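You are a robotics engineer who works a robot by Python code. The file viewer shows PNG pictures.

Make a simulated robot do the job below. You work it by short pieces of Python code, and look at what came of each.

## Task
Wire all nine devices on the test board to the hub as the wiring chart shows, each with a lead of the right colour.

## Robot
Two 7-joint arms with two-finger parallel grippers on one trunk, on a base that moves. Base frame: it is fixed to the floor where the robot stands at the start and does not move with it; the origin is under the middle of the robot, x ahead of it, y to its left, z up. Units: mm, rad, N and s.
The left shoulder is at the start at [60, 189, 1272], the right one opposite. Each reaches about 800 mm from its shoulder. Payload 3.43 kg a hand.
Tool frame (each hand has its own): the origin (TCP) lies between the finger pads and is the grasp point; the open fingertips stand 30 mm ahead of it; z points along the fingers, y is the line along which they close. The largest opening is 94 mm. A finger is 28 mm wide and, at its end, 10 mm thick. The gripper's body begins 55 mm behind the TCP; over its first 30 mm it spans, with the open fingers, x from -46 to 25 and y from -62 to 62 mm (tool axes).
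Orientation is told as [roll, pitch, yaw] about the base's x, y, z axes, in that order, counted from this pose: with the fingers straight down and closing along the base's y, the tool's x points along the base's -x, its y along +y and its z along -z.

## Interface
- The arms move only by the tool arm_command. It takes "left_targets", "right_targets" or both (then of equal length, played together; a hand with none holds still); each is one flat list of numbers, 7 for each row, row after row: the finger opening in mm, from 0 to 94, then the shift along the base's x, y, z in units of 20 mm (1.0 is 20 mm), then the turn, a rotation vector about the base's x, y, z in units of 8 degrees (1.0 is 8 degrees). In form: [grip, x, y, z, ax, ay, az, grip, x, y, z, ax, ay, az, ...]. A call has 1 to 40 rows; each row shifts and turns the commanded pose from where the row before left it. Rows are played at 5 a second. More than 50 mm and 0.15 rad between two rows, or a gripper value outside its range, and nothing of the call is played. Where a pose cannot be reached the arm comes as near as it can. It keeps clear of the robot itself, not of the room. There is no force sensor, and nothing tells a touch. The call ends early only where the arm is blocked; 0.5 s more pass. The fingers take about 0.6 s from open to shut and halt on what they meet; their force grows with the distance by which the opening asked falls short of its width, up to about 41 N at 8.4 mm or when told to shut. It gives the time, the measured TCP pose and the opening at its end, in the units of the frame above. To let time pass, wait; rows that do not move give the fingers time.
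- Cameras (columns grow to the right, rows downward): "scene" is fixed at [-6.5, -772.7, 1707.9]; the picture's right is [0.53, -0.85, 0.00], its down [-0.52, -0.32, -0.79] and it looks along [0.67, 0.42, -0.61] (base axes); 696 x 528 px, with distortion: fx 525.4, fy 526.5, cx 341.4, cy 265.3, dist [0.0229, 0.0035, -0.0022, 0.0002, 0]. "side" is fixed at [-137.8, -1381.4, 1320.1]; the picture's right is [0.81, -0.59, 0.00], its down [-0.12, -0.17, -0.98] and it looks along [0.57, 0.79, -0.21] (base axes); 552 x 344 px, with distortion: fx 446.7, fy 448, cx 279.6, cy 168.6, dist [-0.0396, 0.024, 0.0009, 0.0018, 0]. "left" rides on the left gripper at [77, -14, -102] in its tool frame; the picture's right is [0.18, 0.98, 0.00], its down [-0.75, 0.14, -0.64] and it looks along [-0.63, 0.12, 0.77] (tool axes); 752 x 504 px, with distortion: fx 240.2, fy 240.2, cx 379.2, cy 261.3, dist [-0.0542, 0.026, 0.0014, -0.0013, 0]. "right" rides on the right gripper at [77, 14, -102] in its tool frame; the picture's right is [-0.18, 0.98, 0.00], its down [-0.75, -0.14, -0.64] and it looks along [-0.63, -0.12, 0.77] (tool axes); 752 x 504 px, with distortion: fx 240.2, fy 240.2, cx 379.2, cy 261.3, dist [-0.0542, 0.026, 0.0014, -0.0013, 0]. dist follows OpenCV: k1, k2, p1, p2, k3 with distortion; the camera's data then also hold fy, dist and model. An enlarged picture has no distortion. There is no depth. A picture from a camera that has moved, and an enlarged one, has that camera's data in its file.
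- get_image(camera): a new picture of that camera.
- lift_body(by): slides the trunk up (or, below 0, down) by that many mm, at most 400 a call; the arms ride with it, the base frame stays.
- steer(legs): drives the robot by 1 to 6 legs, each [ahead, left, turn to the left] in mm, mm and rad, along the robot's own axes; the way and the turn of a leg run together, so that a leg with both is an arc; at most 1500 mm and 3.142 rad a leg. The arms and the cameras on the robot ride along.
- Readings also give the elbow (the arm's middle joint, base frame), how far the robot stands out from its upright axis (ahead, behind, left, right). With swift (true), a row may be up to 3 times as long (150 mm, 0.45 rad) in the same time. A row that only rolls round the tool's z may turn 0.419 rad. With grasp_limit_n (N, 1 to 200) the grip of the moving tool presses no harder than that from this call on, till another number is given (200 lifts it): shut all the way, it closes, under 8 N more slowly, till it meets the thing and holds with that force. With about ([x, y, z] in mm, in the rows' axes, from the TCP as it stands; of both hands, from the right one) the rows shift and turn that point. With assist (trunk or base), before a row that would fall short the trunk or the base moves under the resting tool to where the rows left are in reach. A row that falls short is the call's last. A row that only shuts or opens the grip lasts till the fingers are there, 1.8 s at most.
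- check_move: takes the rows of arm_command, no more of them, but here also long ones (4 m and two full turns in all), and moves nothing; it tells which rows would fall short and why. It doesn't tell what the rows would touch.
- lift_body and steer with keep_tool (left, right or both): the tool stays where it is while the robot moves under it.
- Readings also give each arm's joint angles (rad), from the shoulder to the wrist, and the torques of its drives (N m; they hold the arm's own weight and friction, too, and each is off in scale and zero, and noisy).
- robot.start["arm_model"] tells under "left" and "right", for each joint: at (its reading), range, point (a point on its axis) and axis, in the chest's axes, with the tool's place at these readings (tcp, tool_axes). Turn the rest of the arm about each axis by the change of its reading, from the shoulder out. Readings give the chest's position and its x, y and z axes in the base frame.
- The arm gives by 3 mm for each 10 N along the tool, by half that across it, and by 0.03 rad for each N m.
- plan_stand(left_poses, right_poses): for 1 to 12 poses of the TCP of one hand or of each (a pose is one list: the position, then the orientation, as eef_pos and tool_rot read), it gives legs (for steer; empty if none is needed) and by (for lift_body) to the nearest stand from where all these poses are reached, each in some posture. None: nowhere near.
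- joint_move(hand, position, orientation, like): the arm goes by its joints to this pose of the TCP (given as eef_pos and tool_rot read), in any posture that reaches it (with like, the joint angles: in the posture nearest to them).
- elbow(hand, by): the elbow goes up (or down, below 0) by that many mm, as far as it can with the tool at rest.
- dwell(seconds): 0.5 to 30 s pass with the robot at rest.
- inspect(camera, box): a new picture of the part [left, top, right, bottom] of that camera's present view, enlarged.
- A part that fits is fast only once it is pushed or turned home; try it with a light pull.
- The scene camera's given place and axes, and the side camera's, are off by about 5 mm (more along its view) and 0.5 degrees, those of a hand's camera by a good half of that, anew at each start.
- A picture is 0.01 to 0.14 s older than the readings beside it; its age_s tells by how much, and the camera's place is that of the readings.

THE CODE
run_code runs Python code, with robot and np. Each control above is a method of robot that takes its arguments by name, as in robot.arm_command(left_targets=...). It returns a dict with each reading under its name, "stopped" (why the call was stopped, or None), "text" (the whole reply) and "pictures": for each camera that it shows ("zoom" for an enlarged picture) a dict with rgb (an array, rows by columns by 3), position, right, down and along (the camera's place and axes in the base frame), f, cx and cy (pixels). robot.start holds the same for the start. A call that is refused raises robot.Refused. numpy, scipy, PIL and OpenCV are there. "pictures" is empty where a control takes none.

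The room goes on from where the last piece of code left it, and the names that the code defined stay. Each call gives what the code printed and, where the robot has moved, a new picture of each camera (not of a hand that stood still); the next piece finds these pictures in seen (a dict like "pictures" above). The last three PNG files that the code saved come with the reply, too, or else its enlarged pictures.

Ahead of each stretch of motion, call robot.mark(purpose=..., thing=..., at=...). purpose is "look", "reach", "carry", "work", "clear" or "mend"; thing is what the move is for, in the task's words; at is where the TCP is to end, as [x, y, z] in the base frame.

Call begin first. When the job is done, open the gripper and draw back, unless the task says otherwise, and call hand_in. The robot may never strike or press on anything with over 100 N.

Request:
begin()

```text
The code runs in /workdir/runs/start0.
time_s: 0.0
left_eef_pos: [408.2, 63.9, 1229.4]
left_tool_rot: [0.001, -0.001, 0.0]
left_grip_width: 93.9
left_joint angles: [-0.344, 0.284, 0.045, 1.859, 0.0, 0.951, 0.344]
left_joint torques: [-0.85, -9.38, -5.21, -3.16, -0.05, -0.11, -0.05]
left_elbow: [182.0, 141.6, 1563.7]
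right_eef_pos: [182.1, -420.5, 1239.4]
right_tool_rot: [-0.001, 0.0, 0.0]
right_grip_width: 93.9
right_joint angles: [1.091, 0.005, -0.031, 2.286, 0.0, 0.881, -1.091]
right_joint torques: [-0.27, -4.13, -5.77, -4.68, -0.03, 0.13, -0.05]
right_elbow: [71.4, -217.2, 1594.0]
trunk travel left (down, up): [-844.0, 146.0]
robot x, y, heading: [-1.8, 1.0, 0.0]
stands out: [458.0, 230.0, 272.0, 484.0]
chest position: [1.1, -2.1, 1271.8]
chest axes: [[1.0, 0.0, -0.0007], [0.0, 1.0, 0.0008], [0.0007, -0.0008, 1.0]]
at 0 s; pictures: scene, right, left, side
```

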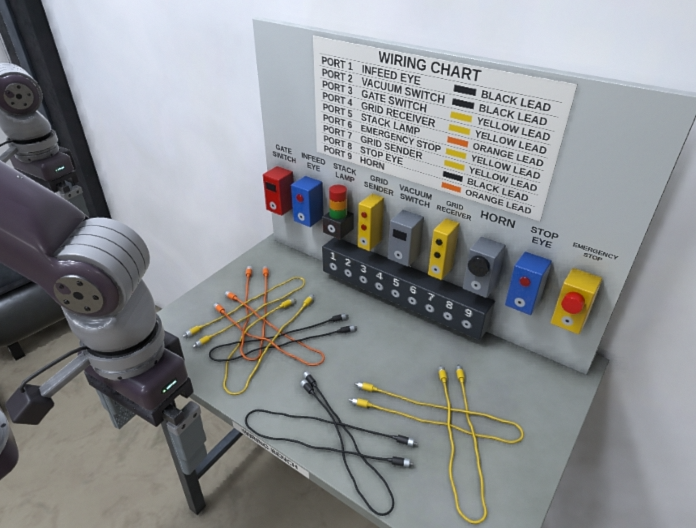

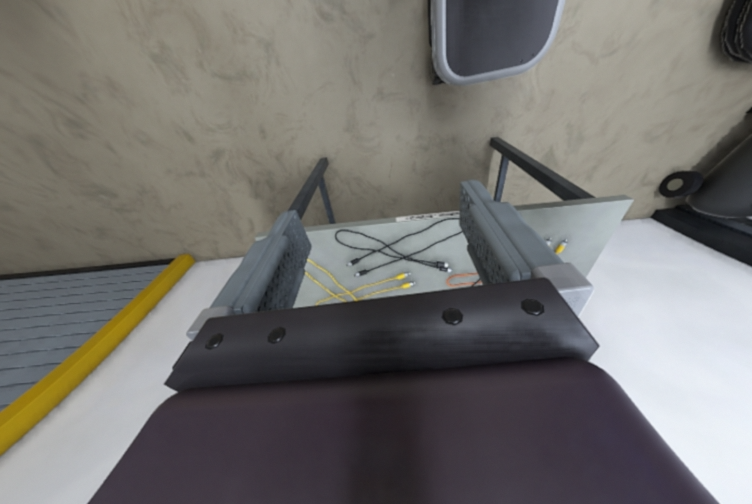

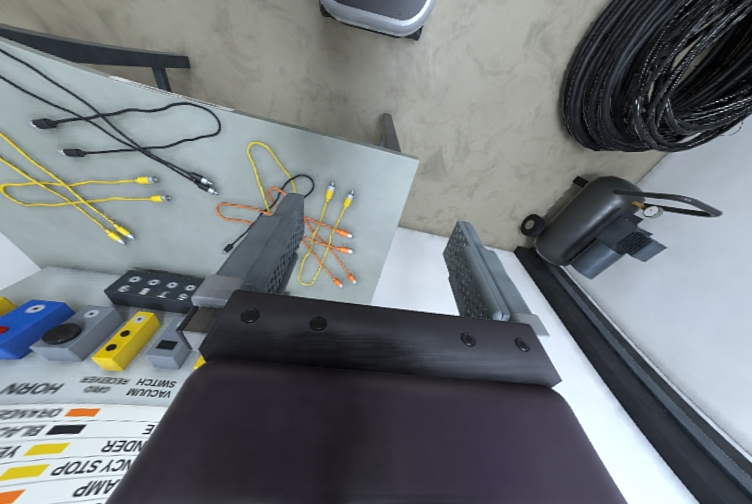

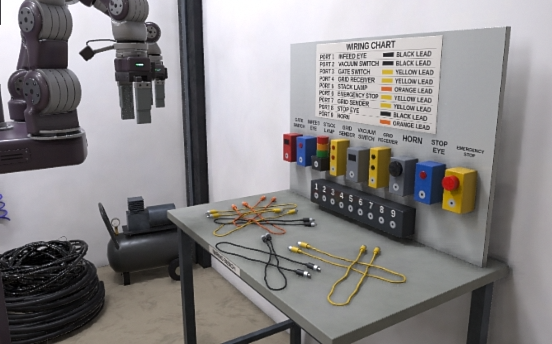

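```python
import os, json
print(robot.start.keys())
print(robot.start['text'][:3000])
print({k:(v if k!='rgb' else v.shape) for k,v in robot.start['pictures']['scene'].items()})
print(robot.start['arm_model'])
r=robot.inspect(camera='scene', box=[300,25,590,230])
print({k:(v if k!='rgb' else v.shape) for k,v in r['pictures']['zoom'].items()})
r=robot.inspect(camera='scene', box=[250,130,450,330])
r=robot.inspect(camera='scene', box=[420,180,630,360])
```

```text
dict_keys(['stopped', 'text', 'time_s', 'left_eef_pos', 'left_tool_rot', 'left_grip_width', 'left_joint angles', 'left_joint torques', 'left_elbow', 'right_eef_pos', 'right_tool_rot', 'right_grip_width', 'right_joint angles', 'right_joint torques', 'right_elbow', 'trunk travel left (down, up)', 'robot x, y, heading', 'stands out', 'chest position', 'chest axes', 'pictures', 'arm_model'])
time_s: 0.0
left_eef_pos: [408.2, 63.9, 1229.4]
left_tool_rot: [0.001, -0.001, 0.0]
left_grip_width: 93.9
left_joint angles: [-0.344, 0.284, 0.045, 1.859, 0.0, 0.951, 0.344]
left_joint torques: [-0.85, -9.38, -5.21, -3.16, -0.05, -0.11, -0.05]
left_elbow: [182.0, 141.6, 1563.7]
right_eef_pos: [182.1, -420.5, 1239.4]
right_tool_rot: [-0.001, 0.0, 0.0]
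right_grip_width: 93.9
right_joint angles: [1.091, 0.005, -0.031, 2.286, 0.0, 0.881, -1.091]
right_joint torques: [-0.27, -4.13, -5.77, -4.68, -0.03, 0.13, -0.05]
right_elbow: [71.4, -217.2, 1594.0]
trunk travel left (down, up): [-844.0, 146.0]
robot x, y, heading: [-1.8, 1.0, 0.0]
stands out: [458.0, 230.0, 272.0, 484.0]
chest position: [1.1, -2.1, 1271.8]
chest axes: [[1.0, 0.0, -0.0007], [0.0, 1.0, 0.0008], [0.0007, -0.0008, 1.0]]
{'position': array([  -6.5, -772.7, 1707.9]), 'right': array([ 0.5304, -0.8478,  0.    ]), 'down': array([-0.5165, -0.3231, -0.793 ]), 'along': array([ 0.6723,  0.4206, -0.6093]), 'f': 525.4, 'cx': 341.4, 'cy': 265.3, 'fy': 526.5, 'dist': array([ 0.0229,  0.0035, -0.0022,  0.0002,  0.    ]), 'model': 'radial', 'age_s': 0.036, 'rgb': (528, 696, 3)}
{'left': {'at': [-0.344, 0.28536, 0.04555, 1.85895, -0.00017, 0.95173, 0.344], 'range': [[-2.25147, 2.25147], [-0.31416, 2.70526], [-0.45379, 1.65806], [0.03491, 2.56563], [-2.86234, 2.86234], [-2.00713, 0.95993], [-3.00197, 3.00197]], 'point': [[59.2, 189.8, -99.7], [59.1, 189.9, 0.3], [101.1, 174.9, 152.7], [180.4, 146.6, 291.6], [265.8, 116.0, 269.7], [406.9, 65.4, 163.2], [406.9, 65.4, 93.2]], 'axis': [[-0.0007, 0.0008, 1.0], [0.3372, 0.9414, -0.0005], [0.3372, 0.9414, -0.0005], [0.3372, 0.9414, -0.0005], [-0.7672, 0.2751, 0.5795], [0.3373, 0.9414, -0.0005], [-0.0007, 0.0007, 1.0]], 'slides': [False, False, False, False, False, False, False], 'tcp': [407.0, 65.3, -41.8], 'tool_axes': [[-1.0, 0.0, -0.0007], [0.0, 1.0, -0.0007], [0.0007, -0.0007, -1.0]]}, 'right': {'at': [1.09031, 0.00489, -0.03176, 2.28656, -0.00017, 0.88174, -1.09031], 'range': [[-2.25147, 2.25147], [-0.31416, 2.70526], [-0.45379, 1.65806], [0.03491, 2.56563], [-2.86234, 2.86234], [-2.00713, 0.95993], [-3.00197, 3.00197]], 'point':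 [[59.2, -187.9, -99.4], [59.1, -187.8, 0.6], [59.4, -188.4, 159.4], [73.3, -215.2, 319.0], [114.4, -294.0, 290.8], [180.1, -420.0, 174.1], [180.2, -420.1, 104.1]], 'axis': [[0.0007, -0.0008, -1.0], [0.8868, 0.4622, 0.0002], [0.8868, 0.4622, 0.0002], [0.8868, 0.4622, 0.0002], [0.3572, -0.685, -0.635], [0.8867, 0.4623, 0.0001], [0.0006, -0.0008, -1.0]], 'slides': [False, False, False, False, False, False, False], 'tcp': [180.3, -420.2, -30.9], 'tool_axes': [[-1.0, 0.0, -0.0006], [0.0, 1.0, -0.0008], [0.0006, -0.0008, -1.0]]}}
{'position': array([  -6.5, -772.7, 1707.9]), 'right': array([ 0.5304, -0.8478,  0.    ]), 'down': array([-0.5165, -0.3231, -0.793 ]), 'along': array([ 0.6723,  0.4206, -0.6093]), 'f': 1267.6, 'cx': 99.7, 'cy': 590.6, 'age_s': 0.036, 'rgb': (524, 696, 3)}
at 0 s; pictures: 002_zoom.png, 003_zoom.png, 004_zoom.png
```

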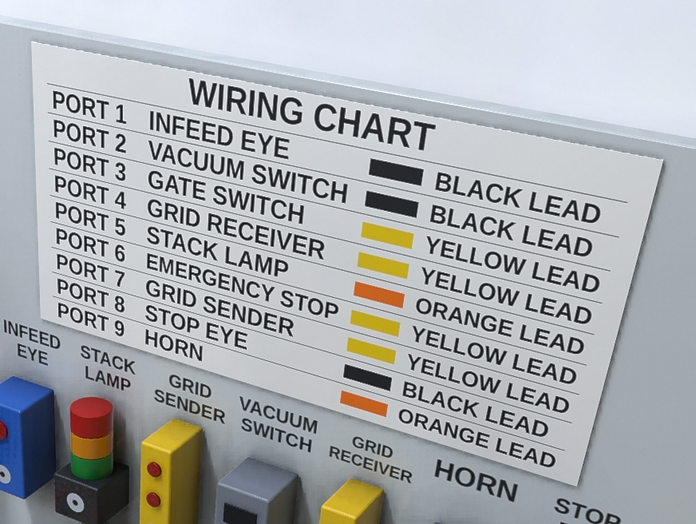

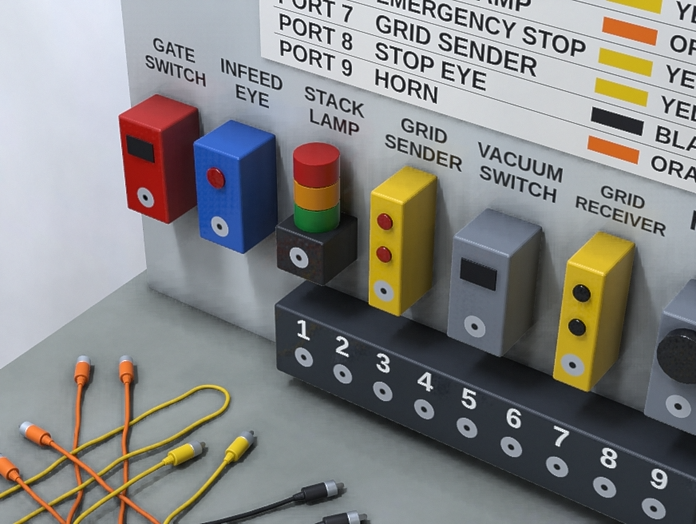

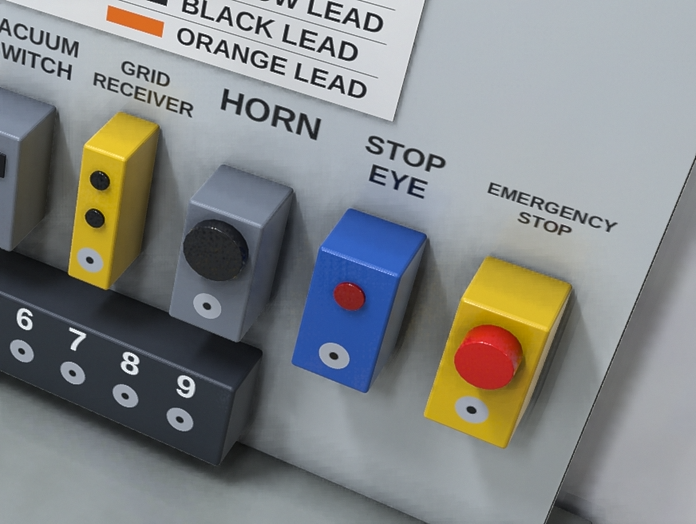

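```python
r=robot.inspect(camera='scene', box=[170,250,370,400])
r=robot.inspect(camera='scene', box=[335,345,535,528])
r=robot.inspect(camera='scene', box=[235,360,435,520])
```

```text
at 0 s; pictures: 005_zoom.png, 006_zoom.png, 007_zoom.png
```

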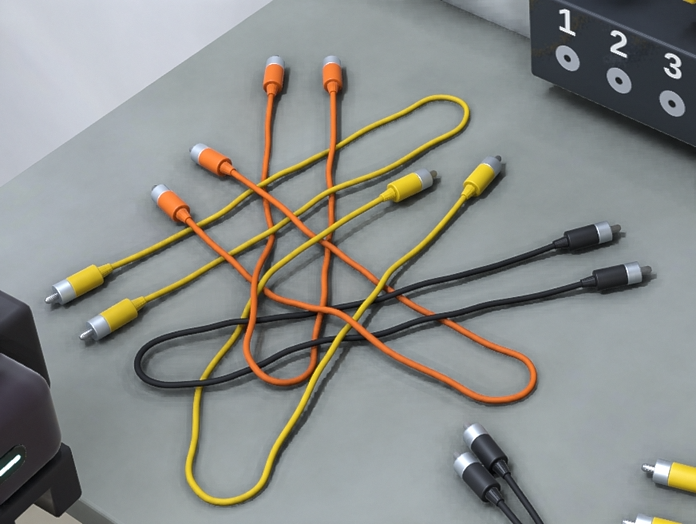

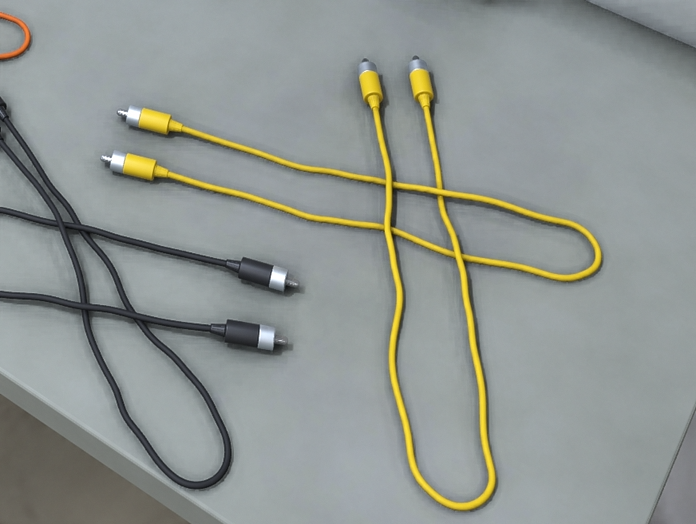

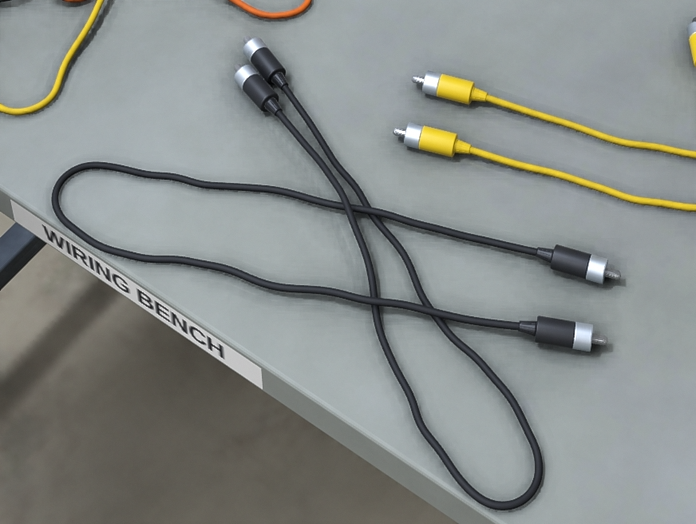

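```python
r=robot.inspect(camera='side', box=[275,125,485,255])
r=robot.inspect(camera='side', box=[195,185,335,272])
r=robot.inspect(camera='side', box=[275,225,415,312])
```

```text
at 0 s; pictures: 008_zoom.png, 009_zoom.png, 010_zoom.png
```

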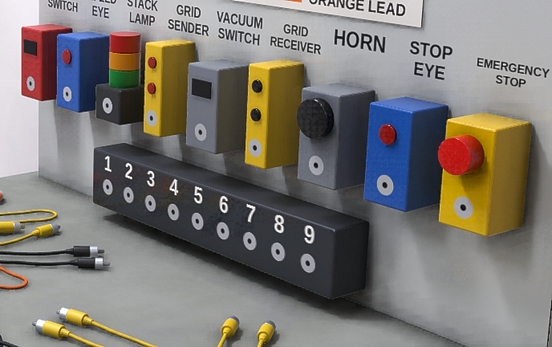

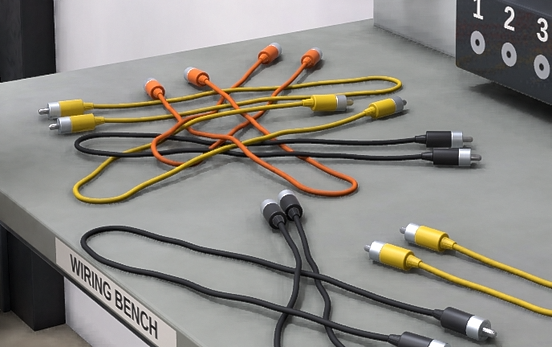

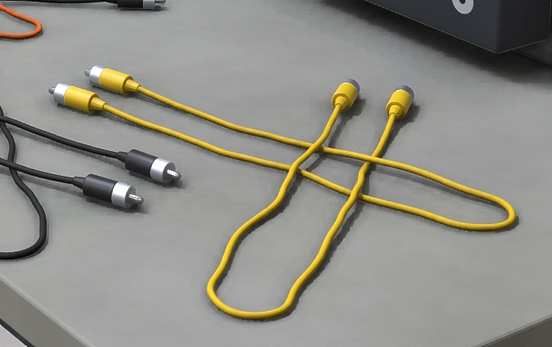

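```python
import cv2, pickle
from PIL import Image, ImageDraw
from scipy.spatial.transform import Rotation as Rot
from scipy.optimize import least_squares
np.set_printoptions(precision=2, suppress=True, linewidth=160)
def camR(p):
    R=np.array([p['right'],p['down'],p['along']],float)
    u,s,vt=np.linalg.svd(R); return u@vt
def Kof(p): return np.array([[p['f'],0,p['cx']],[0,p.get('fy',p['f']),p['cy']],[0,0,1.]])
def ray(p,uv):
    uv=np.array(uv,float).reshape(-1,1,2)
    d=p.get('dist',None)
    n=cv2.undistortPoints(uv,Kof(p),None if d is None else np.array(d,float)).reshape(-1,2)
    v=np.c_[n,np.ones(len(n))]@camR(p)
    v/=np.linalg.norm(v,axis=1)[:,None]
    return v[0] if len(v)==1 else v
def proj(p,X):
    X=np.array(X,float).reshape(-1,3)
    c=(X-np.array(p['position']))@camR(p).T
    d=p.get('dist',None)
    uv,_=cv2.projectPoints(c,np.zeros(3),np.zeros(3),Kof(p),None if d is None else np.array(d,float))
    uv=uv.reshape(-1,2)
    return uv[0] if len(uv)==1 else uv
def tri(obs):
    A=np.zeros((3,3));b=np.zeros(3)
    for p,uv in obs:
        d=ray(p,uv);M=np.eye(3)-np.outer(d,d);A+=M;b+=M@np.array(p['position'])
    X=np.linalg.solve(A,b)
    return X,[np.linalg.norm(np.cross(ray(p,uv),X-p['position'])) for p,uv in obs]
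def onz(p,uv,z):
    d=ray(p,uv);o=np.array(p['position'],float)
    if d.ndim==1: return o+d*(z-o[2])/d[2]
    return o+d*((z-o[2])/d[:,2])[:,None]
def zoom(cam,box):
    return robot.inspect(camera=cam,box=[float(b) for b in box])['pictures']['zoom']
def save(img,name):
    Image.fromarray(np.ascontiguousarray(img)).save(name)
S0=robot.start['pictures']
for k in S0: print(k,{a:b for a,b in S0[k].items() if a!='rgb'})
z3=zoom('scene',[250,130,450,330]); z4=zoom('scene',[420,180,630,360]); z8=zoom('side',[275,125,485,255])
sc={'gate':(z3,(146,198)),'infeed':(z3,(219,226)),'stack':(z3,(299,257)),'sender':(z3,(384,291)),'vacuum':(z3,(475,326)),'receiver':(z3,(572,365)),'horn':(z4,(207,306)),'stopeye':(z4,(334,356)),'estop':(z4,(471,410)),
 'p1':(z3,(304,357)),'p2':(z3,(343,374)),'p3':(z3,(383,391)),'p4':(z3,(424,409)),'p5':(z3,(467,428)),'p6':(z3,(511,447)),'p7':(z3,(557,467)),'p8':(z3,(604,487)),'p9':(z3,(653,508))}
sd={'gate':(31,84),'infeed':(67,94),'stack':(107,107),'sender':(152,117),'vacuum':(201,132),'receiver':(256,149),'horn':(316,166),'stopeye':(385,185),'estop':(463,207),
 'p1':(108,187),'p2':(129,195),'p3':(151,203),'p4':(174,212),'p5':(198,221),'p6':(223,231),'p7':(250,241),'p8':(278,252),'p9':(308,263)}
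sock0={}
for k in sc:
    X,e=tri([sc[k],(z8,sd[k])]); sock0[k]=X; print(k,X,np.round(e,1))
```

```text
scene {'position': array([  -6.5, -772.7, 1707.9]), 'right': array([ 0.53, -0.85,  0.  ]), 'down': array([-0.52, -0.32, -0.79]), 'along': array([ 0.67,  0.42, -0.61]), 'f': 525.4, 'cx': 341.4, 'cy': 265.3, 'fy': 526.5, 'dist': array([ 0.02,  0.  , -0.  ,  0.  ,  0.  ]), 'model': 'radial', 'age_s': 0.036}
right {'position': array([ 105.4, -406.9, 1340.7]), 'right': array([0.18, 0.98, 0.  ]), 'down': array([ 0.75, -0.14,  0.64]), 'along': array([ 0.63, -0.12, -0.77]), 'f': 240.2, 'cx': 379.2, 'cy': 261.3, 'fy': 240.2, 'dist': array([-0.05,  0.03,  0.  , -0.  ,  0.  ]), 'model': 'radial', 'age_s': 0.039}
left {'position': array([ 332.2,   49.3, 1330.6]), 'right': array([-0.18,  0.98,  0.  ]), 'down': array([0.75, 0.14, 0.64]), 'along': array([ 0.63,  0.12, -0.77]), 'f': 240.2, 'cx': 379.2, 'cy': 261.3, 'fy': 240.2, 'dist': array([-0.05,  0.03,  0.  , -0.  ,  0.  ]), 'model': 'radial', 'age_s': 0.048}
side {'position': array([ -137.8, -1381.4,  1320.1]), 'right': array([ 0.81, -0.59,  0.  ]), 'down': array([-0.12, -0.17, -0.98]), 'along': array([ 0.57,  0.79, -0.21]), 'f': 446.7, 'cx': 279.6, 'cy': 168.6, 'fy': 448.0, 'dist': array([-0.04,  0.02,  0.  ,  0.  ,  0.  ]), 'model': 'radial', 'age_s': 0.041}
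gate [896.77   0.39 999.3 ] [1.1 1.1]
infeed [893.85 -90.05 998.57] [1.1 1.1]
stack [ 892.39 -181.5   995.32] [0.2 0.2]
sender [ 884.88 -278.65  998.28] [1.7 1.7]
vacuum [ 883.51 -370.48  995.6 ] [1.2 1.2]
receiver [ 881.72 -463.24  992.29] [1.3 1.3]
horn [ 875.59 -558.49  992.84] [0.7 0.7]
stopeye [ 870.42 -653.81  993.01] [0.8 0.8]
estop [ 865.64 -748.55  992.66] [0.8 0.8]
p1 [ 890.02 -188.15  882.55] [1.1 1.1]
p2 [ 888.22 -234.05  881.88] [1.2 1.2]
p3 [ 886.61 -279.64  881.61] [1.3 1.3]
p4 [ 885.3  -324.85  880.37] [1.4 1.4]
p5 [ 882.29 -371.58  880.45] [1.4 1.4]
p6 [ 880.59 -416.98  879.45] [1.1 1.1]
p7 [ 878.33 -463.49  879.29] [1.2 1.2]
p8 [ 877.06 -508.81  878.27] [0.9 0.9]
p9 [ 875.03 -555.02  878.18] [1. 1.]
at 0 s; pictures: 011_zoom.png, 012_zoom.png, 013_zoom.png
```

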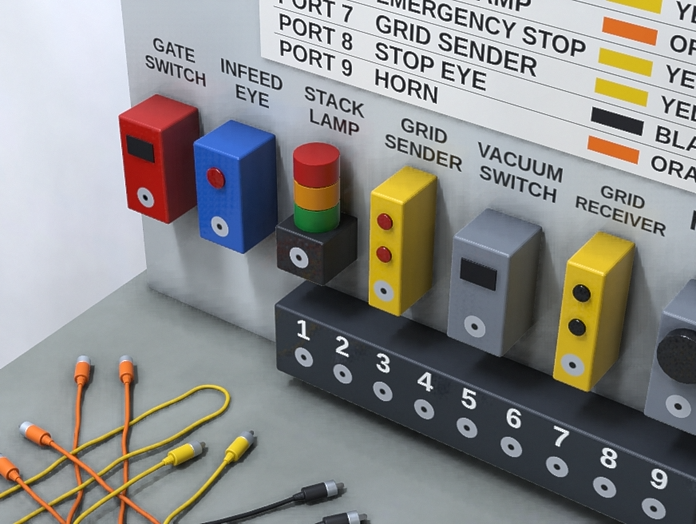

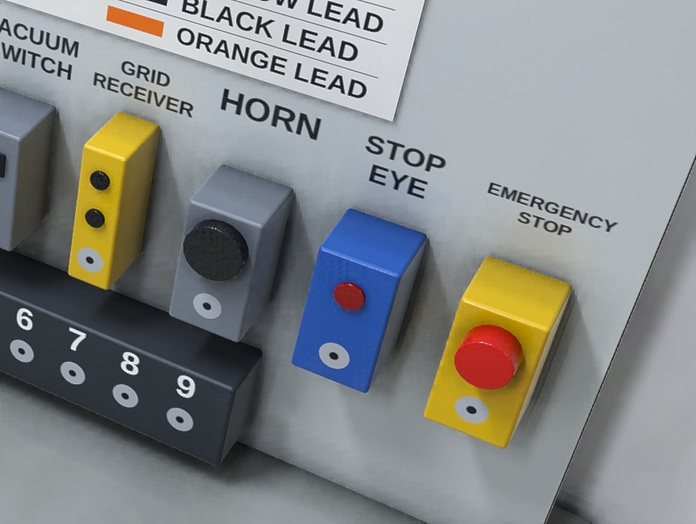

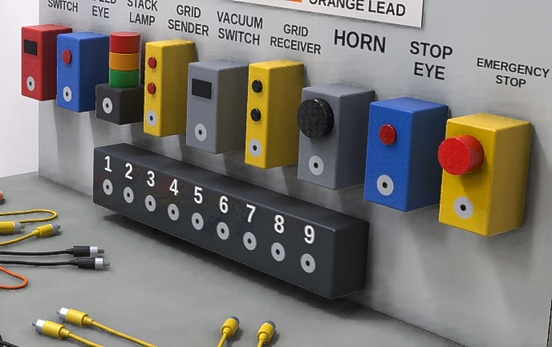

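```python
zl1=zoom('left',[0,60,260,260]); zl2=zoom('left',[200,130,400,300]); zl3=zoom('left',[0,250,220,400])
```

```text
at 0 s; pictures: 014_zoom.png, 015_zoom.png, 016_zoom.png
```

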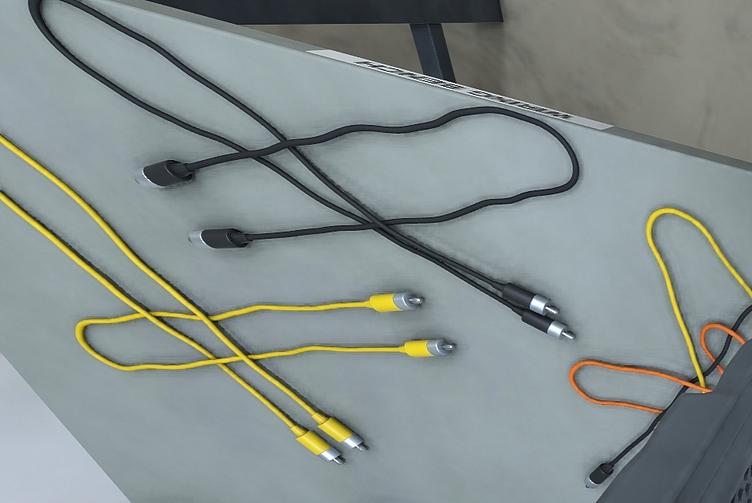

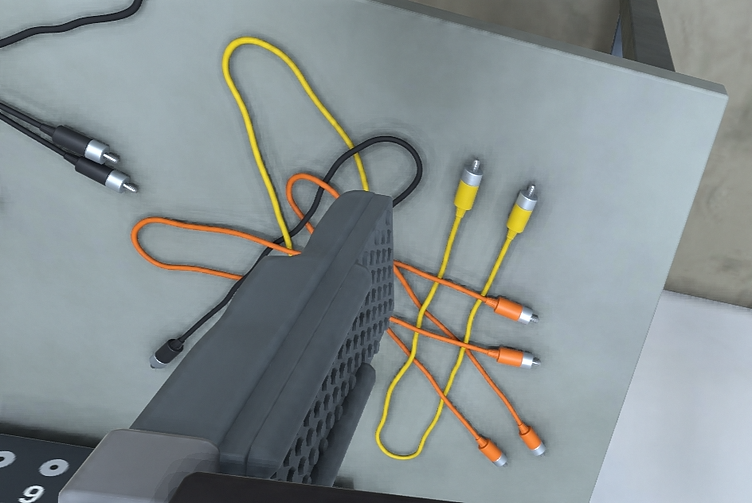

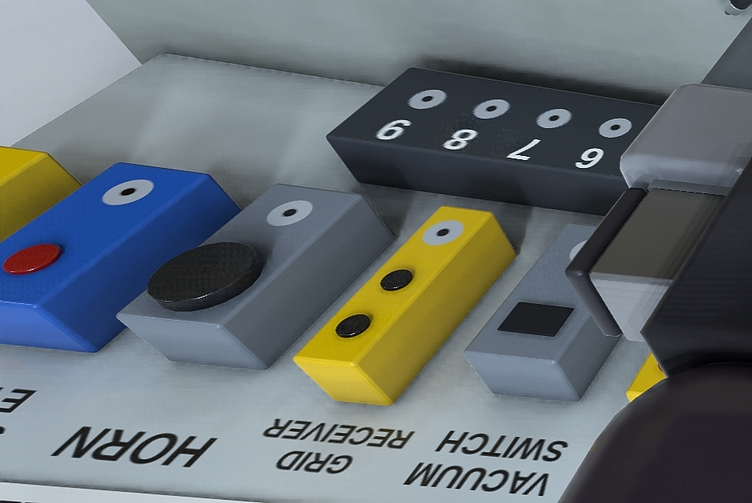

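```python
za=zoom('scene',[335,365,435,475]); zb=zoom('scene',[390,400,450,480]); zr=zoom('right',[295,200,485,320])
```

```text
at 0 s; pictures: 017_zoom.png, 018_zoom.png, 019_zoom.png
```

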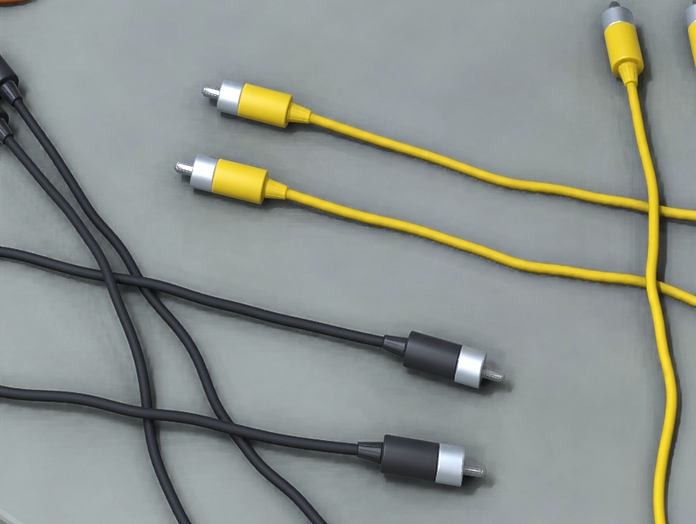

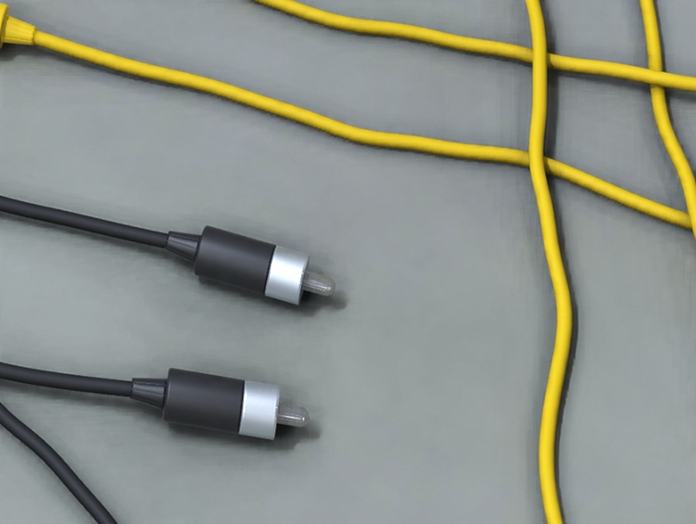

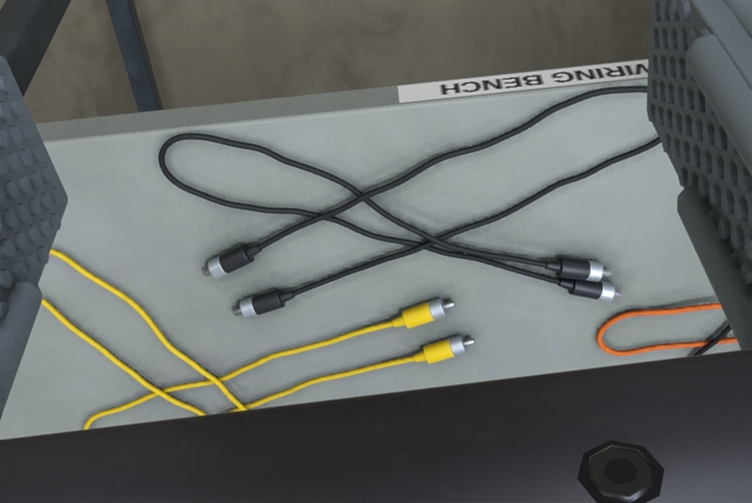

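```python
g1=zoom('scene',[0,330,260,528]); g2=zoom('side',[70,20,200,135]); g3=zoom('scene',[205,285,321,373])
```

```text
at 0 s; pictures: 020_zoom.png, 021_zoom.png, 022_zoom.png
```

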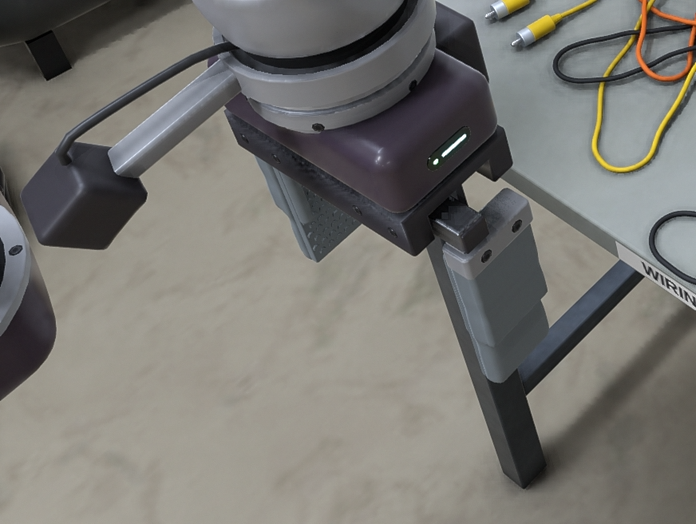

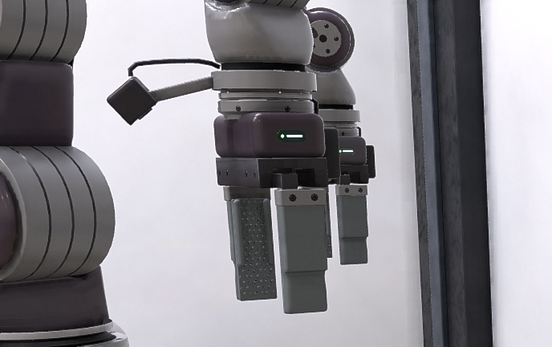

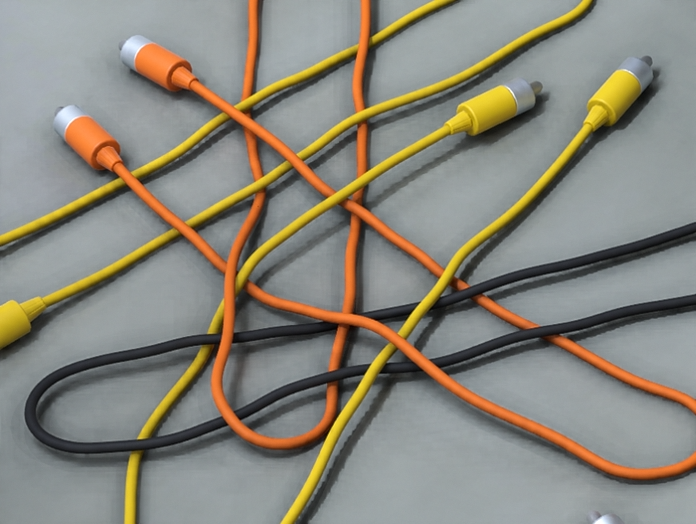

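```python
z5=zoom('scene',[170,250,370,400]); z6=zoom('scene',[335,345,535,528]); z7=zoom('scene',[235,360,435,520])
z9=zoom('side',[195,185,335,272]); z10=zoom('side',[275,225,415,312])
# tip, cable start
obs={
'Y1a_tip':[(za,(203,91)),(z10,(85,73)),(zl1,(456,347)),(zr,(474,341))],
'Y1b_tip':[(za,(175,166)),(z10,(50,91)),(zl1,(424,300)),(zr,(454,304))],
'Y1a_end':[(za,(310,117)),(z10,(138,88)),(zl1,(398,349)),(zr,(414,357))],
'Y1b_end':[(za,(287,194)),(z10,(106,108)),(zl1,(364,304)),(zr,(392,323))],
'K1a_tip':[(zb,(335,289)),(z10,(180,176)),(zr,(232,310))],
'K1b_tip':[(zb,(309,417)),(z10,(142,201)),(zr,(203,271))],
'K1a_end':[(zb,(168,240)),(z10,(119,156)),(zr,(295,292)),(zl1,(251,237))],
'K1b_end':[(zb,(133,388)),(z10,(74,181)),(zr,(260,246)),(zl1,(198,165))],
'Y3a_tip':[(z5,(46,301)),(z9,(39,112)),(zl2,(533,185))],
'Y3b_tip':[(z5,(80,338)),(z9,(49,126)),(zl2,(477,159))],
'Y3a_end':[(z5,(113,266)),(z9,(93,106)),(zl2,(510,238))],
'Y3b_end':[(z5,(146,299)),(z9,(104,121)),(zl2,(458,217))],
'K3a_tip':[(z5,(620,228)),(z9,(472,139))],
'K3b_tip':[(z5,(651,270)),(z9,(481,158))],
}
for k,o in obs.items():
    X,e=tri(o); print(k,X,np.round(e,1), tri(o[:2])[0])
```

```text
Y1a_tip [ 648.08 -391.11  811.67] [10.5  9.   8.1  2.5] [ 627.15 -409.57  830.63]
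Y1b_tip [ 605.48 -402.73  811.25] [9.9 8.7 7.9 2.4] [ 586.53 -419.91  829.4 ]
Y1a_end [ 657.88 -441.38  814.03] [9.4 8.3 7.7 3.7] [ 639.02 -457.12  831.49]
Y1b_end [ 617.28 -453.48  812.7 ] [9.2 7.8 7.7 3. ] [ 599.92 -468.03  829.04]
K1a_tip [ 575.13 -576.74  819.52] [6.2 4.8 5.9] [ 567.81 -585.35  829.8 ]
K1b_tip [ 533.87 -588.09  818.28] [6.2 4.3 5.7] [ 527.25 -596.32  828.21]
K1a_end [ 573.89 -522.27  810.85] [9.6 8.6 3.5 7.5] [ 556.97 -536.44  828.9 ]
K1b_end [ 524.36 -536.36  810.05] [9.4 9.7 3.1 7.9] [ 508.26 -550.61  829.69]
Y3a_tip [553.15  27.44 817.42] [11.7  7.6  8.1] [533.46  -2.96 835.1 ]
Y3b_tip [540.78 -16.53 817.27] [12.2  8.   8. ] [520.66 -47.22 836.12]
Y3a_end [601.89  13.56 817.56] [12.1  7.8  7.8] [580.5  -17.96 835.99]
Y3b_end [590.88 -28.37 816.56] [11.7  7.7  8.1] [570.34 -57.16 834.07]
K3a_tip [ 797.48 -290.03  835.41] [0.8 0.8] [ 797.48 -290.03  835.41]
K3b_tip [ 774.33 -328.87  834.08] [0.8 0.8] [ 774.33 -328.87  834.08]
at 0 s; pictures: 025_zoom.png, 026_zoom.png, 027_zoom.png
```

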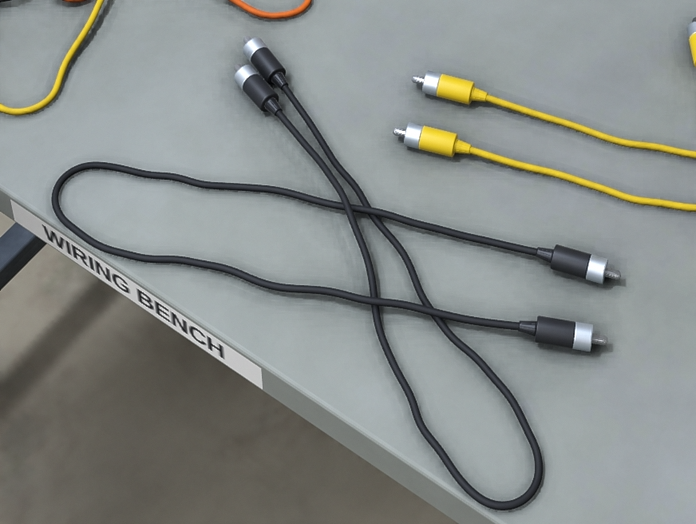

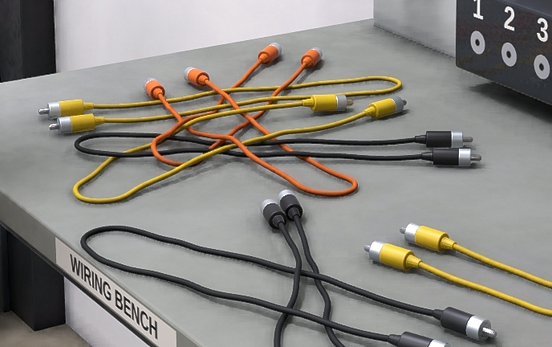

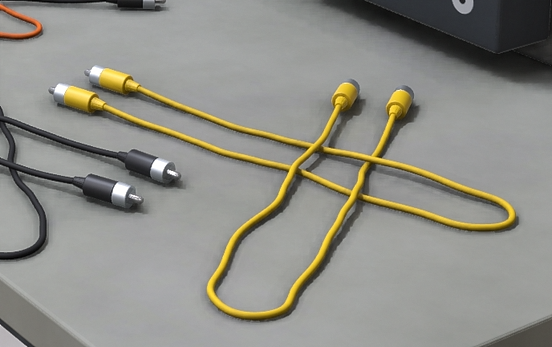

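```python
def zoom_at(cam,p,X,k=6.0):
    uv=proj(p,X); h,w=p['rgb'].shape[:2]
    bw,bh=w/k,h/k
    l=min(max(uv[0]-bw/2,0),w-bw); t=min(max(uv[1]-bh/2,0),h-bh)
    return zoom(cam,[l,t,l+bw,t+bh])
a=zoom_at('scene',S0['scene'],(sock0['p7']+sock0['receiver'])/2); print(a['f'])
b=zoom_at('side',S0['side'],(sock0['p8']+sock0['horn'])/2); print(b['f'])
c=zoom('left',[20,255,145,339]); print(c['f'])
```

```text
3131.5
2668.5
1401.2
at 0 s; pictures: 028_zoom.png, 029_zoom.png, 030_zoom.png
```

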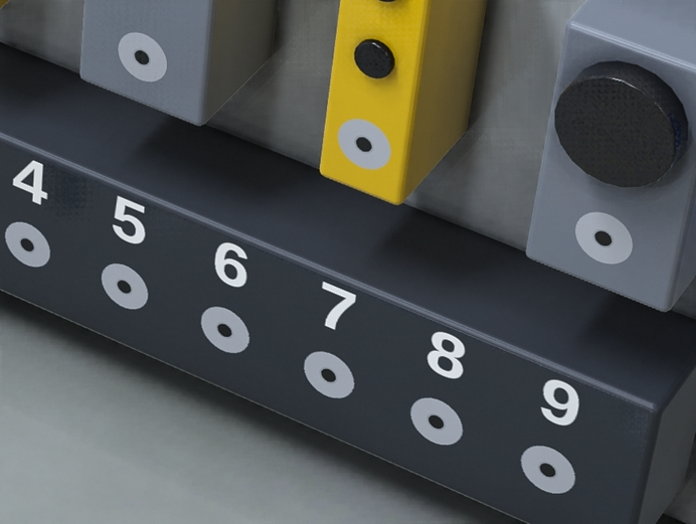

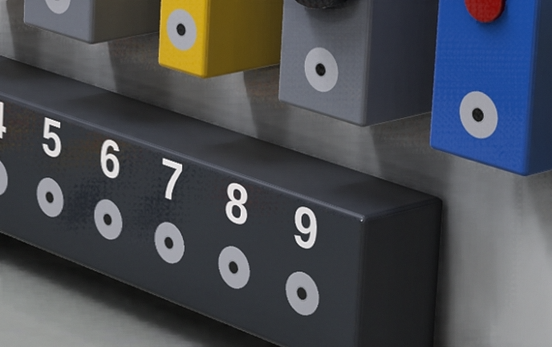

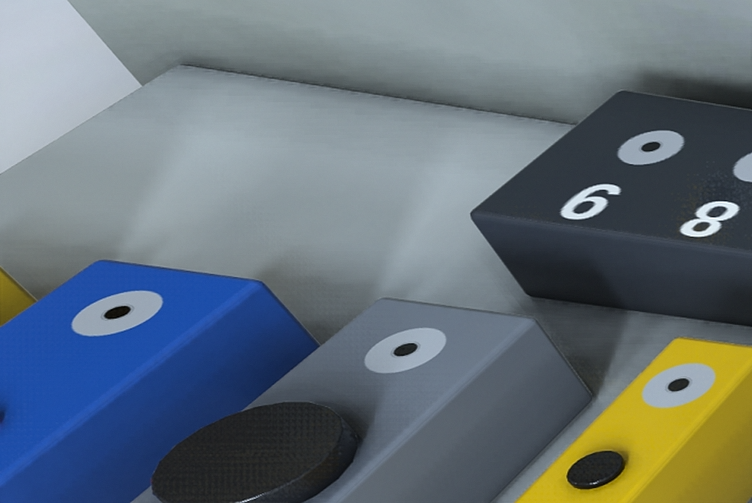

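```python
from scipy import ndimage as ndi
def meta(p): return {k:v for k,v in p.items() if k!='rgb'}
def find_hole(p,uv0,dist,search=14.0):
    s=p['f']/dist  # px per mm
    g=p['rgb'].astype(float).mean(2)
    g1=ndi.gaussian_filter(g,max(1.2*s,0.7)); g2=ndi.gaussian_filter(g,4.5*s)
    dog=g2-g1
    H,W=g.shape; yy,xx=np.mgrid[:H,:W]
    m=(xx-uv0[0])**2+(yy-uv0[1])**2<(search*s)**2
    if not m.any(): return None
    d=np.where(m,dog,-1e9); y,x=np.unravel_index(d.argmax(),d.shape)
    if d[y,x]<25: return None
    lo=g1[y,x]; rr=np.hypot(xx-x,yy-y)
    hi=np.percentile(g[(rr>4.5*s)&(rr<7*s)],70)
    lab,n=ndi.label(g<(lo+hi)/2); l=lab[y,x]
    if l==0: return None
    b=lab==l
    if b.sum()>np.pi*(5.5*s)**2: return None
    bd=ndi.binary_dilation(b,iterations=2)
    w=np.clip((hi-g)/(hi-lo),0,1)*bd
    return np.array([(w*xx).sum()/w.sum(),(w*yy).sum()/w.sum()]), 2*np.sqrt(w.sum()/np.pi)/s
OBS=[]  # (cam, meta, name, uv, sigma_px)
for k,X in sock0.items():
    for cam in ['scene','side']:
        z=zoom_at(cam,S0[cam],X)
        r=find_hole(z,proj(z,X),np.linalg.norm(X-z['position']))
        print(k,cam,None if r is None else (r[0]-proj(z,X),round(r[1],1)))
        if r is not None: OBS.append((cam,meta(z),k,r[0],0.4))
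# left camera
for k,uv in {'stopeye':(127,191),'horn':(289,212),'receiver':(443,232),'p9':(427,98),'p8':(491,108),'p7':(553,118),'p6':(615,127)}.items():
    d=ray(zl3,uv); X=np.array(zl3['position'])+d*np.linalg.norm(sock0[k]-zl3['position'])
    z=zoom_at('left',S0['left'],X)
    r=find_hole(z,proj(z,X),np.linalg.norm(X-z['position']))
    print(k,'left',None if r is None else (r[0]-proj(z,X),round(r[1],1)))
    if r is not None: OBS.append(('left',meta(z),k,r[0],0.4))
save(np.zeros((8,8,3),np.uint8),'blank.png')
```

```text
gate scene (array([-4.17, -0.33]), np.float64(5.1))
gate side (array([-0.3 , -2.19]), np.float64(4.9))
infeed scene (array([-1.4 ,  2.24]), np.float64(5.3))
infeed side (array([ 0.99, -1.17]), np.float64(5.0))
stack scene (array([-1.48,  1.08]), np.float64(5.4))
stack side (array([ 0.16, -4.  ]), np.float64(5.1))
sender scene (array([-4.98,  1.71]), np.float64(5.4))
sender side (array([0.65, 0.66]), np.float64(5.2))
vacuum scene (array([-3.95,  2.67]), np.float64(5.6))
vacuum side (array([-0.43, -0.95]), np.float64(5.4))
receiver scene (array([-2.34,  1.6 ]), np.float64(5.7))
receiver side (array([-1.12, -4.57]), np.float64(5.6))
horn scene (array([-2.14,  0.57]), np.float64(6.0))
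horn side (array([ 0.41, -2.93]), np.float64(5.9))
stopeye scene (array([-3.  ,  0.46]), np.float64(6.2))
stopeye side (array([ 0.44, -1.45]), np.float64(6.1))
estop scene (array([-1.62,  0.11]), np.float64(6.5))
estop side (array([ 1.45, -0.2 ]), np.float64(6.4))
p1 scene (array([-3.41,  1.43]), np.float64(5.2))
p1 side (array([ 0.05, -1.36]), np.float64(5.1))
p2 scene (array([-4.03,  1.  ]), np.float64(5.3))
p2 side (array([-0.23, -1.77]), np.float64(5.1))
p3 scene (array([-4.26,  2.03]), np.float64(5.3))
p3 side (array([-0.54, -1.02]), np.float64(5.2))
p4 scene (array([-3.43,  1.88]), np.float64(5.4))
p4 side (array([-0.6 , -1.69]), np.float64(5.3))
p5 scene (array([-3.85,  0.79]), np.float64(5.4))
p5 side (array([ 0.1 , -1.72]), np.float64(5.4))
p6 scene (array([-2.77,  0.8 ]), np.float64(5.5))
p6 side (array([ 0.4 , -2.06]), np.float64(5.5))
p7 scene (array([-3.32,  0.58]), np.float64(5.6))
p7 side (array([ 0.23, -1.81]), np.float64(5.6))
p8 scene (array([-1.74,  1.33]), np.float64(5.7))
p8 side (array([ 0.28, -1.92]), np.float64(5.7))
p9 scene (array([-1.54,  2.13]), np.float64(5.8))
p9 side (array([ 0.55, -1.38]), np.float64(5.8))
stopeye left None
horn left (array([0.6 , 0.71]), np.float64(10.8))
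receiver left (array([-0.49,  0.43]), np.float64(9.7))
p9 left (array([-0.16,  0.98]), np.float64(9.1))
p8 left (array([0.44, 0.33]), np.float64(8.6))
p7 left (array([ 1.6 , -0.51]), np.float64(8.3))
p6 left (array([-0.07,  0.29]), np.float64(7.9))
at 0 s; pictures: blank.png
```

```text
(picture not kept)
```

```python
lib=r'''
import numpy as np, cv2
from scipy.spatial.transform import Rotation as Rot
from scipy.optimize import least_squares
from scipy import ndimage as ndi
'''
CAL={c:np.zeros(6) for c in ['scene','side','left','right']}
def cal(cam,p,c=None):
    c=CAL[cam] if c is None else c
    R=camR(p)
    q=dict(p); q['position']=np.array(p['position'],float)+c[:3]@R
    R2=Rot.from_rotvec(c[3:]).as_matrix().T@R
    q['right'],q['down'],q['along']=R2
    return q
def pin(p,X):
    c=(np.atleast_2d(X)-p['position'])@np.array([p['right'],p['down'],p['along']]).T
    return np.c_[c[:,0]/c[:,2]*p['f']+p['cx'],c[:,1]/c[:,2]*p['f']+p['cy']]
camof={id(za):'scene',id(zb):'scene',id(z5):'scene',id(z10):'side',id(z9):'side',id(zl1):'left',id(zl2):'left',id(zr):'right'}
OBS2=[(camof[id(p)],meta(p),k,np.array(uv,float),1.5) for k,o in obs.items() for p,uv in o]
def BA(OB,extra=None,pts0=None,verbose=True):
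    names=sorted({o[2] for o in OB}); idx={n:i for i,n in enumerate(names)}
    cams=['scene','side','left','right']
    X0=np.array([pts0[n] if pts0 and n in pts0 else tri([(cal(o[0],o[1]),o[3]) for o in OB if o[2]==n])[0] for n in names])
    sig={'scene':[4,4,8,.007,.007,.007],'side':[4,4,8,.007,.007,.007],'left':[2.5,2.5,4,.004,.004,.004],'right':[2.5,2.5,4,.004,.004,.004]}
    groups={}
    for o in OB: groups.setdefault((o[0],id(o[1])),[]).append(o)
    def res(x,split=False):
        C={c:x[6*i:6*i+6] for i,c in enumerate(cams)}; X=x[24:].reshape(-1,3); r=[];lab=[]
        for (cam,_),g in groups.items():
            q=cal(cam,g[0][1],C[cam]); uv=pin(q,X[[idx[o[2]] for o in g]])
            for o,u in zip(g,uv): r.append((u-o[3])/o[4]); lab.append((cam,o[2]))
        if split: return r,lab
        r=[np.concatenate(r)]+[C[c]/np.array(sig[c]) for c in cams]
        if extra: r.append(extra({n:X[idx[n]] for n in names},C))
        return np.concatenate(r)
    x0=np.r_[np.concatenate([CAL[c] for c in cams]),X0.ravel()]
    s=least_squares(res,x0,x_scale=np.r_[np.tile([1,1,1,.001,.001,.001],4),np.ones(X0.size)],loss='soft_l1',f_scale=2.0)
    for i,c in enumerate(cams): CAL[c]=s.x[6*i:6*i+6]
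    X=s.x[24:].reshape(-1,3)
    r,lab=res(s.x,True)
    if verbose:
        for c in cams: print(c,CAL[c][:3],np.degrees(CAL[c][3:]),'rms',np.sqrt(np.mean([np.sum(a**2)/2 for a,l in zip(r,lab) if l[0]==c] or [0])))
        print('worst',[(lab[i],np.round(r[i],1)) for i in np.argsort([-np.linalg.norm(a) for a in r])[:5]])
    return {n:X[idx[n]] for n in names},s
hubn=['p%d'%i for i in range(1,10)]; devn=['gate','infeed','stack','sender','vacuum','receiver','horn','stopeye','estop']
def extra(P,C):
    r=[]
    H=np.array([P[n] for n in hubn]); D=np.array([P[n] for n in devn])
    r+=list((H[:,2]-H[:,2].mean())/0.1); r+=list((D[:,2]-D[:,2].mean())/0.3)
    r+=list((np.diff(H,2,axis=0)/0.15).ravel())
    # same vertical plane
    A=np.r_[H,D][:,:2]; u=H[0,:2]-H[-1,:2]; u/=np.linalg.norm(u); d=(A-A[:9].mean(0))@np.array([u[1],-u[0]])
    r+=list((d[9:]-d[9:].mean())/0.3); r.append(d[9:].mean()/2.0)
    T=np.array([P[n][2] for n in P if n.endswith('_tip') or n.endswith('_end')])
    if len(T): r+=list((T-T.mean())/1.0)
    return np.array(r)
P,s=BA(OBS+OBS2,extra)
for k in P: print(k,P[k])
```

```text
scene [-2.32 -0.63  1.83] [0.31 0.17 0.25] rms 0.26826550881775774
side [ 0.71  1.64 -4.59] [-0.47  0.45  0.19] rms 0.33108319789590385
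left [ 0.13 -0.84 -3.55] [0.16 0.05 0.08] rms 0.7366969581693232
right [0.18 1.4  3.12] [-0.12 -0.02 -0.3 ] rms 0.7314709747195136
worst [(('left', 'K1b_end'), array([-2.5,  1.9])), (('left', 'Y1a_end'), array([ 1.5, -0.3])), (('left', 'Y1b_end'), array([ 1.4, -0.6])), (('right', 'K1b_tip'), array([0.7, 1.3])), (('right', 'Y1b_tip'), array([ 0.2, -1.2]))]
K1a_end [ 578.79 -525.33  804.9 ]
K1a_tip [ 589.42 -575.84  805.51]
K1b_end [ 529.18 -539.37  804.58]
K1b_tip [ 547.06 -587.43  805.19]
K3a_tip [ 834.56 -268.02  805.44]
K3b_tip [ 808.99 -309.16  805.32]
Y1a_end [ 664.73 -443.7   806.22]
Y1a_tip [ 654.32 -393.4   804.55]
Y1b_end [ 622.89 -455.68  805.7 ]
Y1b_tip [ 611.04 -404.84  804.59]
Y3a_end [612.36  16.73 805.28]
Y3a_tip [562.55  30.93 805.45]
Y3b_end [600.29 -26.34 805.29]
Y3b_tip [549.35 -14.12 805.7 ]
estop [ 896.01 -745.75  972.76]
gate [944.83  39.32 972.75]
horn [ 908.25 -549.32  972.79]
infeed [938.71 -58.77 972.75]
p1 [ 932.3  -161.06  853.4 ]
p2 [ 929.3  -209.07  853.4 ]
p3 [ 926.3  -257.09  853.39]
p4 [ 923.32 -305.13  853.4 ]
p5 [ 920.34 -353.2   853.41]
p6 [ 917.34 -401.25  853.4 ]
p7 [ 914.35 -449.3   853.38]
p8 [ 911.36 -497.38  853.39]
p9 [ 908.37 -545.48  853.42]
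receiver [ 914.33 -451.17  972.74]
sender [ 926.57 -254.91  972.77]
stack [ 932.66 -156.85  972.76]
stopeye [ 902.04 -647.53  972.78]
vacuum [ 920.42 -353.03  972.7 ]
at 0 s; pictures: none, as the robot has not moved
```

```python
SOCK={k:P[k] for k in hubn+devn}
ZP=805.2
def ortho(z=799.,xr=(400,960),yr=(-900,200),res=1.0,k=3.0,name='ortho.png',cam='scene',marks=None):
    xs=np.arange(xr[1],xr[0],-res); ys=np.arange(yr[1],yr[0],-res)
    XX,YY=np.meshgrid(xs,ys,indexing='ij'); W=np.c_[XX.ravel(),YY.ravel(),np.full(XX.size,z)]
    out=np.zeros(XX.shape+(3,),np.uint8); done=np.zeros(XX.shape,bool)
    p0=cal(cam,S0[cam]); h,w=S0[cam]['rgb'].shape[:2]
    uv=pin(p0,W); ok=(uv[:,0]>-5)&(uv[:,0]<w+5)&(uv[:,1]>-5)&(uv[:,1]<h+5)
    lo=np.maximum(uv[ok].min(0),0); hi=np.minimum(uv[ok].max(0),[w,h]); bw,bh=w/k,h/k
    for l in np.linspace(min(lo[0],w-bw),max(hi[0]-bw,0),max(1,int(np.ceil((hi[0]-lo[0])/(bw*0.92))))):
        for t in np.linspace(min(lo[1],h-bh),max(hi[1]-bh,0),max(1,int(np.ceil((hi[1]-lo[1])/(bh*0.92))))):
            q=cal(cam,zoom(cam,[l,t,l+bw,t+bh])); u=pin(q,W).reshape(XX.shape+(2,)).astype(np.float32)
            H_,W_=q['rgb'].shape[:2]
            m=(u[...,0]>=0)&(u[...,0]<=W_-1)&(u[...,1]>=0)&(u[...,1]<=H_-1)&~done
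            im=cv2.remap(q['rgb'],u[...,0],u[...,1],cv2.INTER_LINEAR); out[m]=im[m]; done|=m
    im=Image.fromarray(out); d=ImageDraw.Draw(im)
    for x in range(int(np.ceil(xr[0]/100))*100,int(xr[1]),100):
        r=(xr[1]-x)/res; d.line([(0,r),(12,r)],fill=(255,0,0)); d.text((14,r-5),str(x),fill=(255,0,0))
        for y in range(int(np.ceil(yr[0]/100))*100,int(yr[1]),100):
            c=(yr[1]-y)/res; d.line([(c-3,r),(c+3,r)],fill=(255,0,0)); d.line([(c,r-3),(c,r+3)],fill=(255,0,0))
    for y in range(int(np.ceil(yr[0]/100))*100,int(yr[1]),100):
        c=(yr[1]-y)/res; d.text((c-10,2),str(y),fill=(255,0,0))
    if marks:
        for n,X in marks.items(): d.text(((yr[1]-X[1])/res,(xr[1]-X[0])/res),n,fill=(0,0,255))
    im.save(name); return out
o=ortho(z=803)
```

```text
at 0 s; pictures: ortho.png
```

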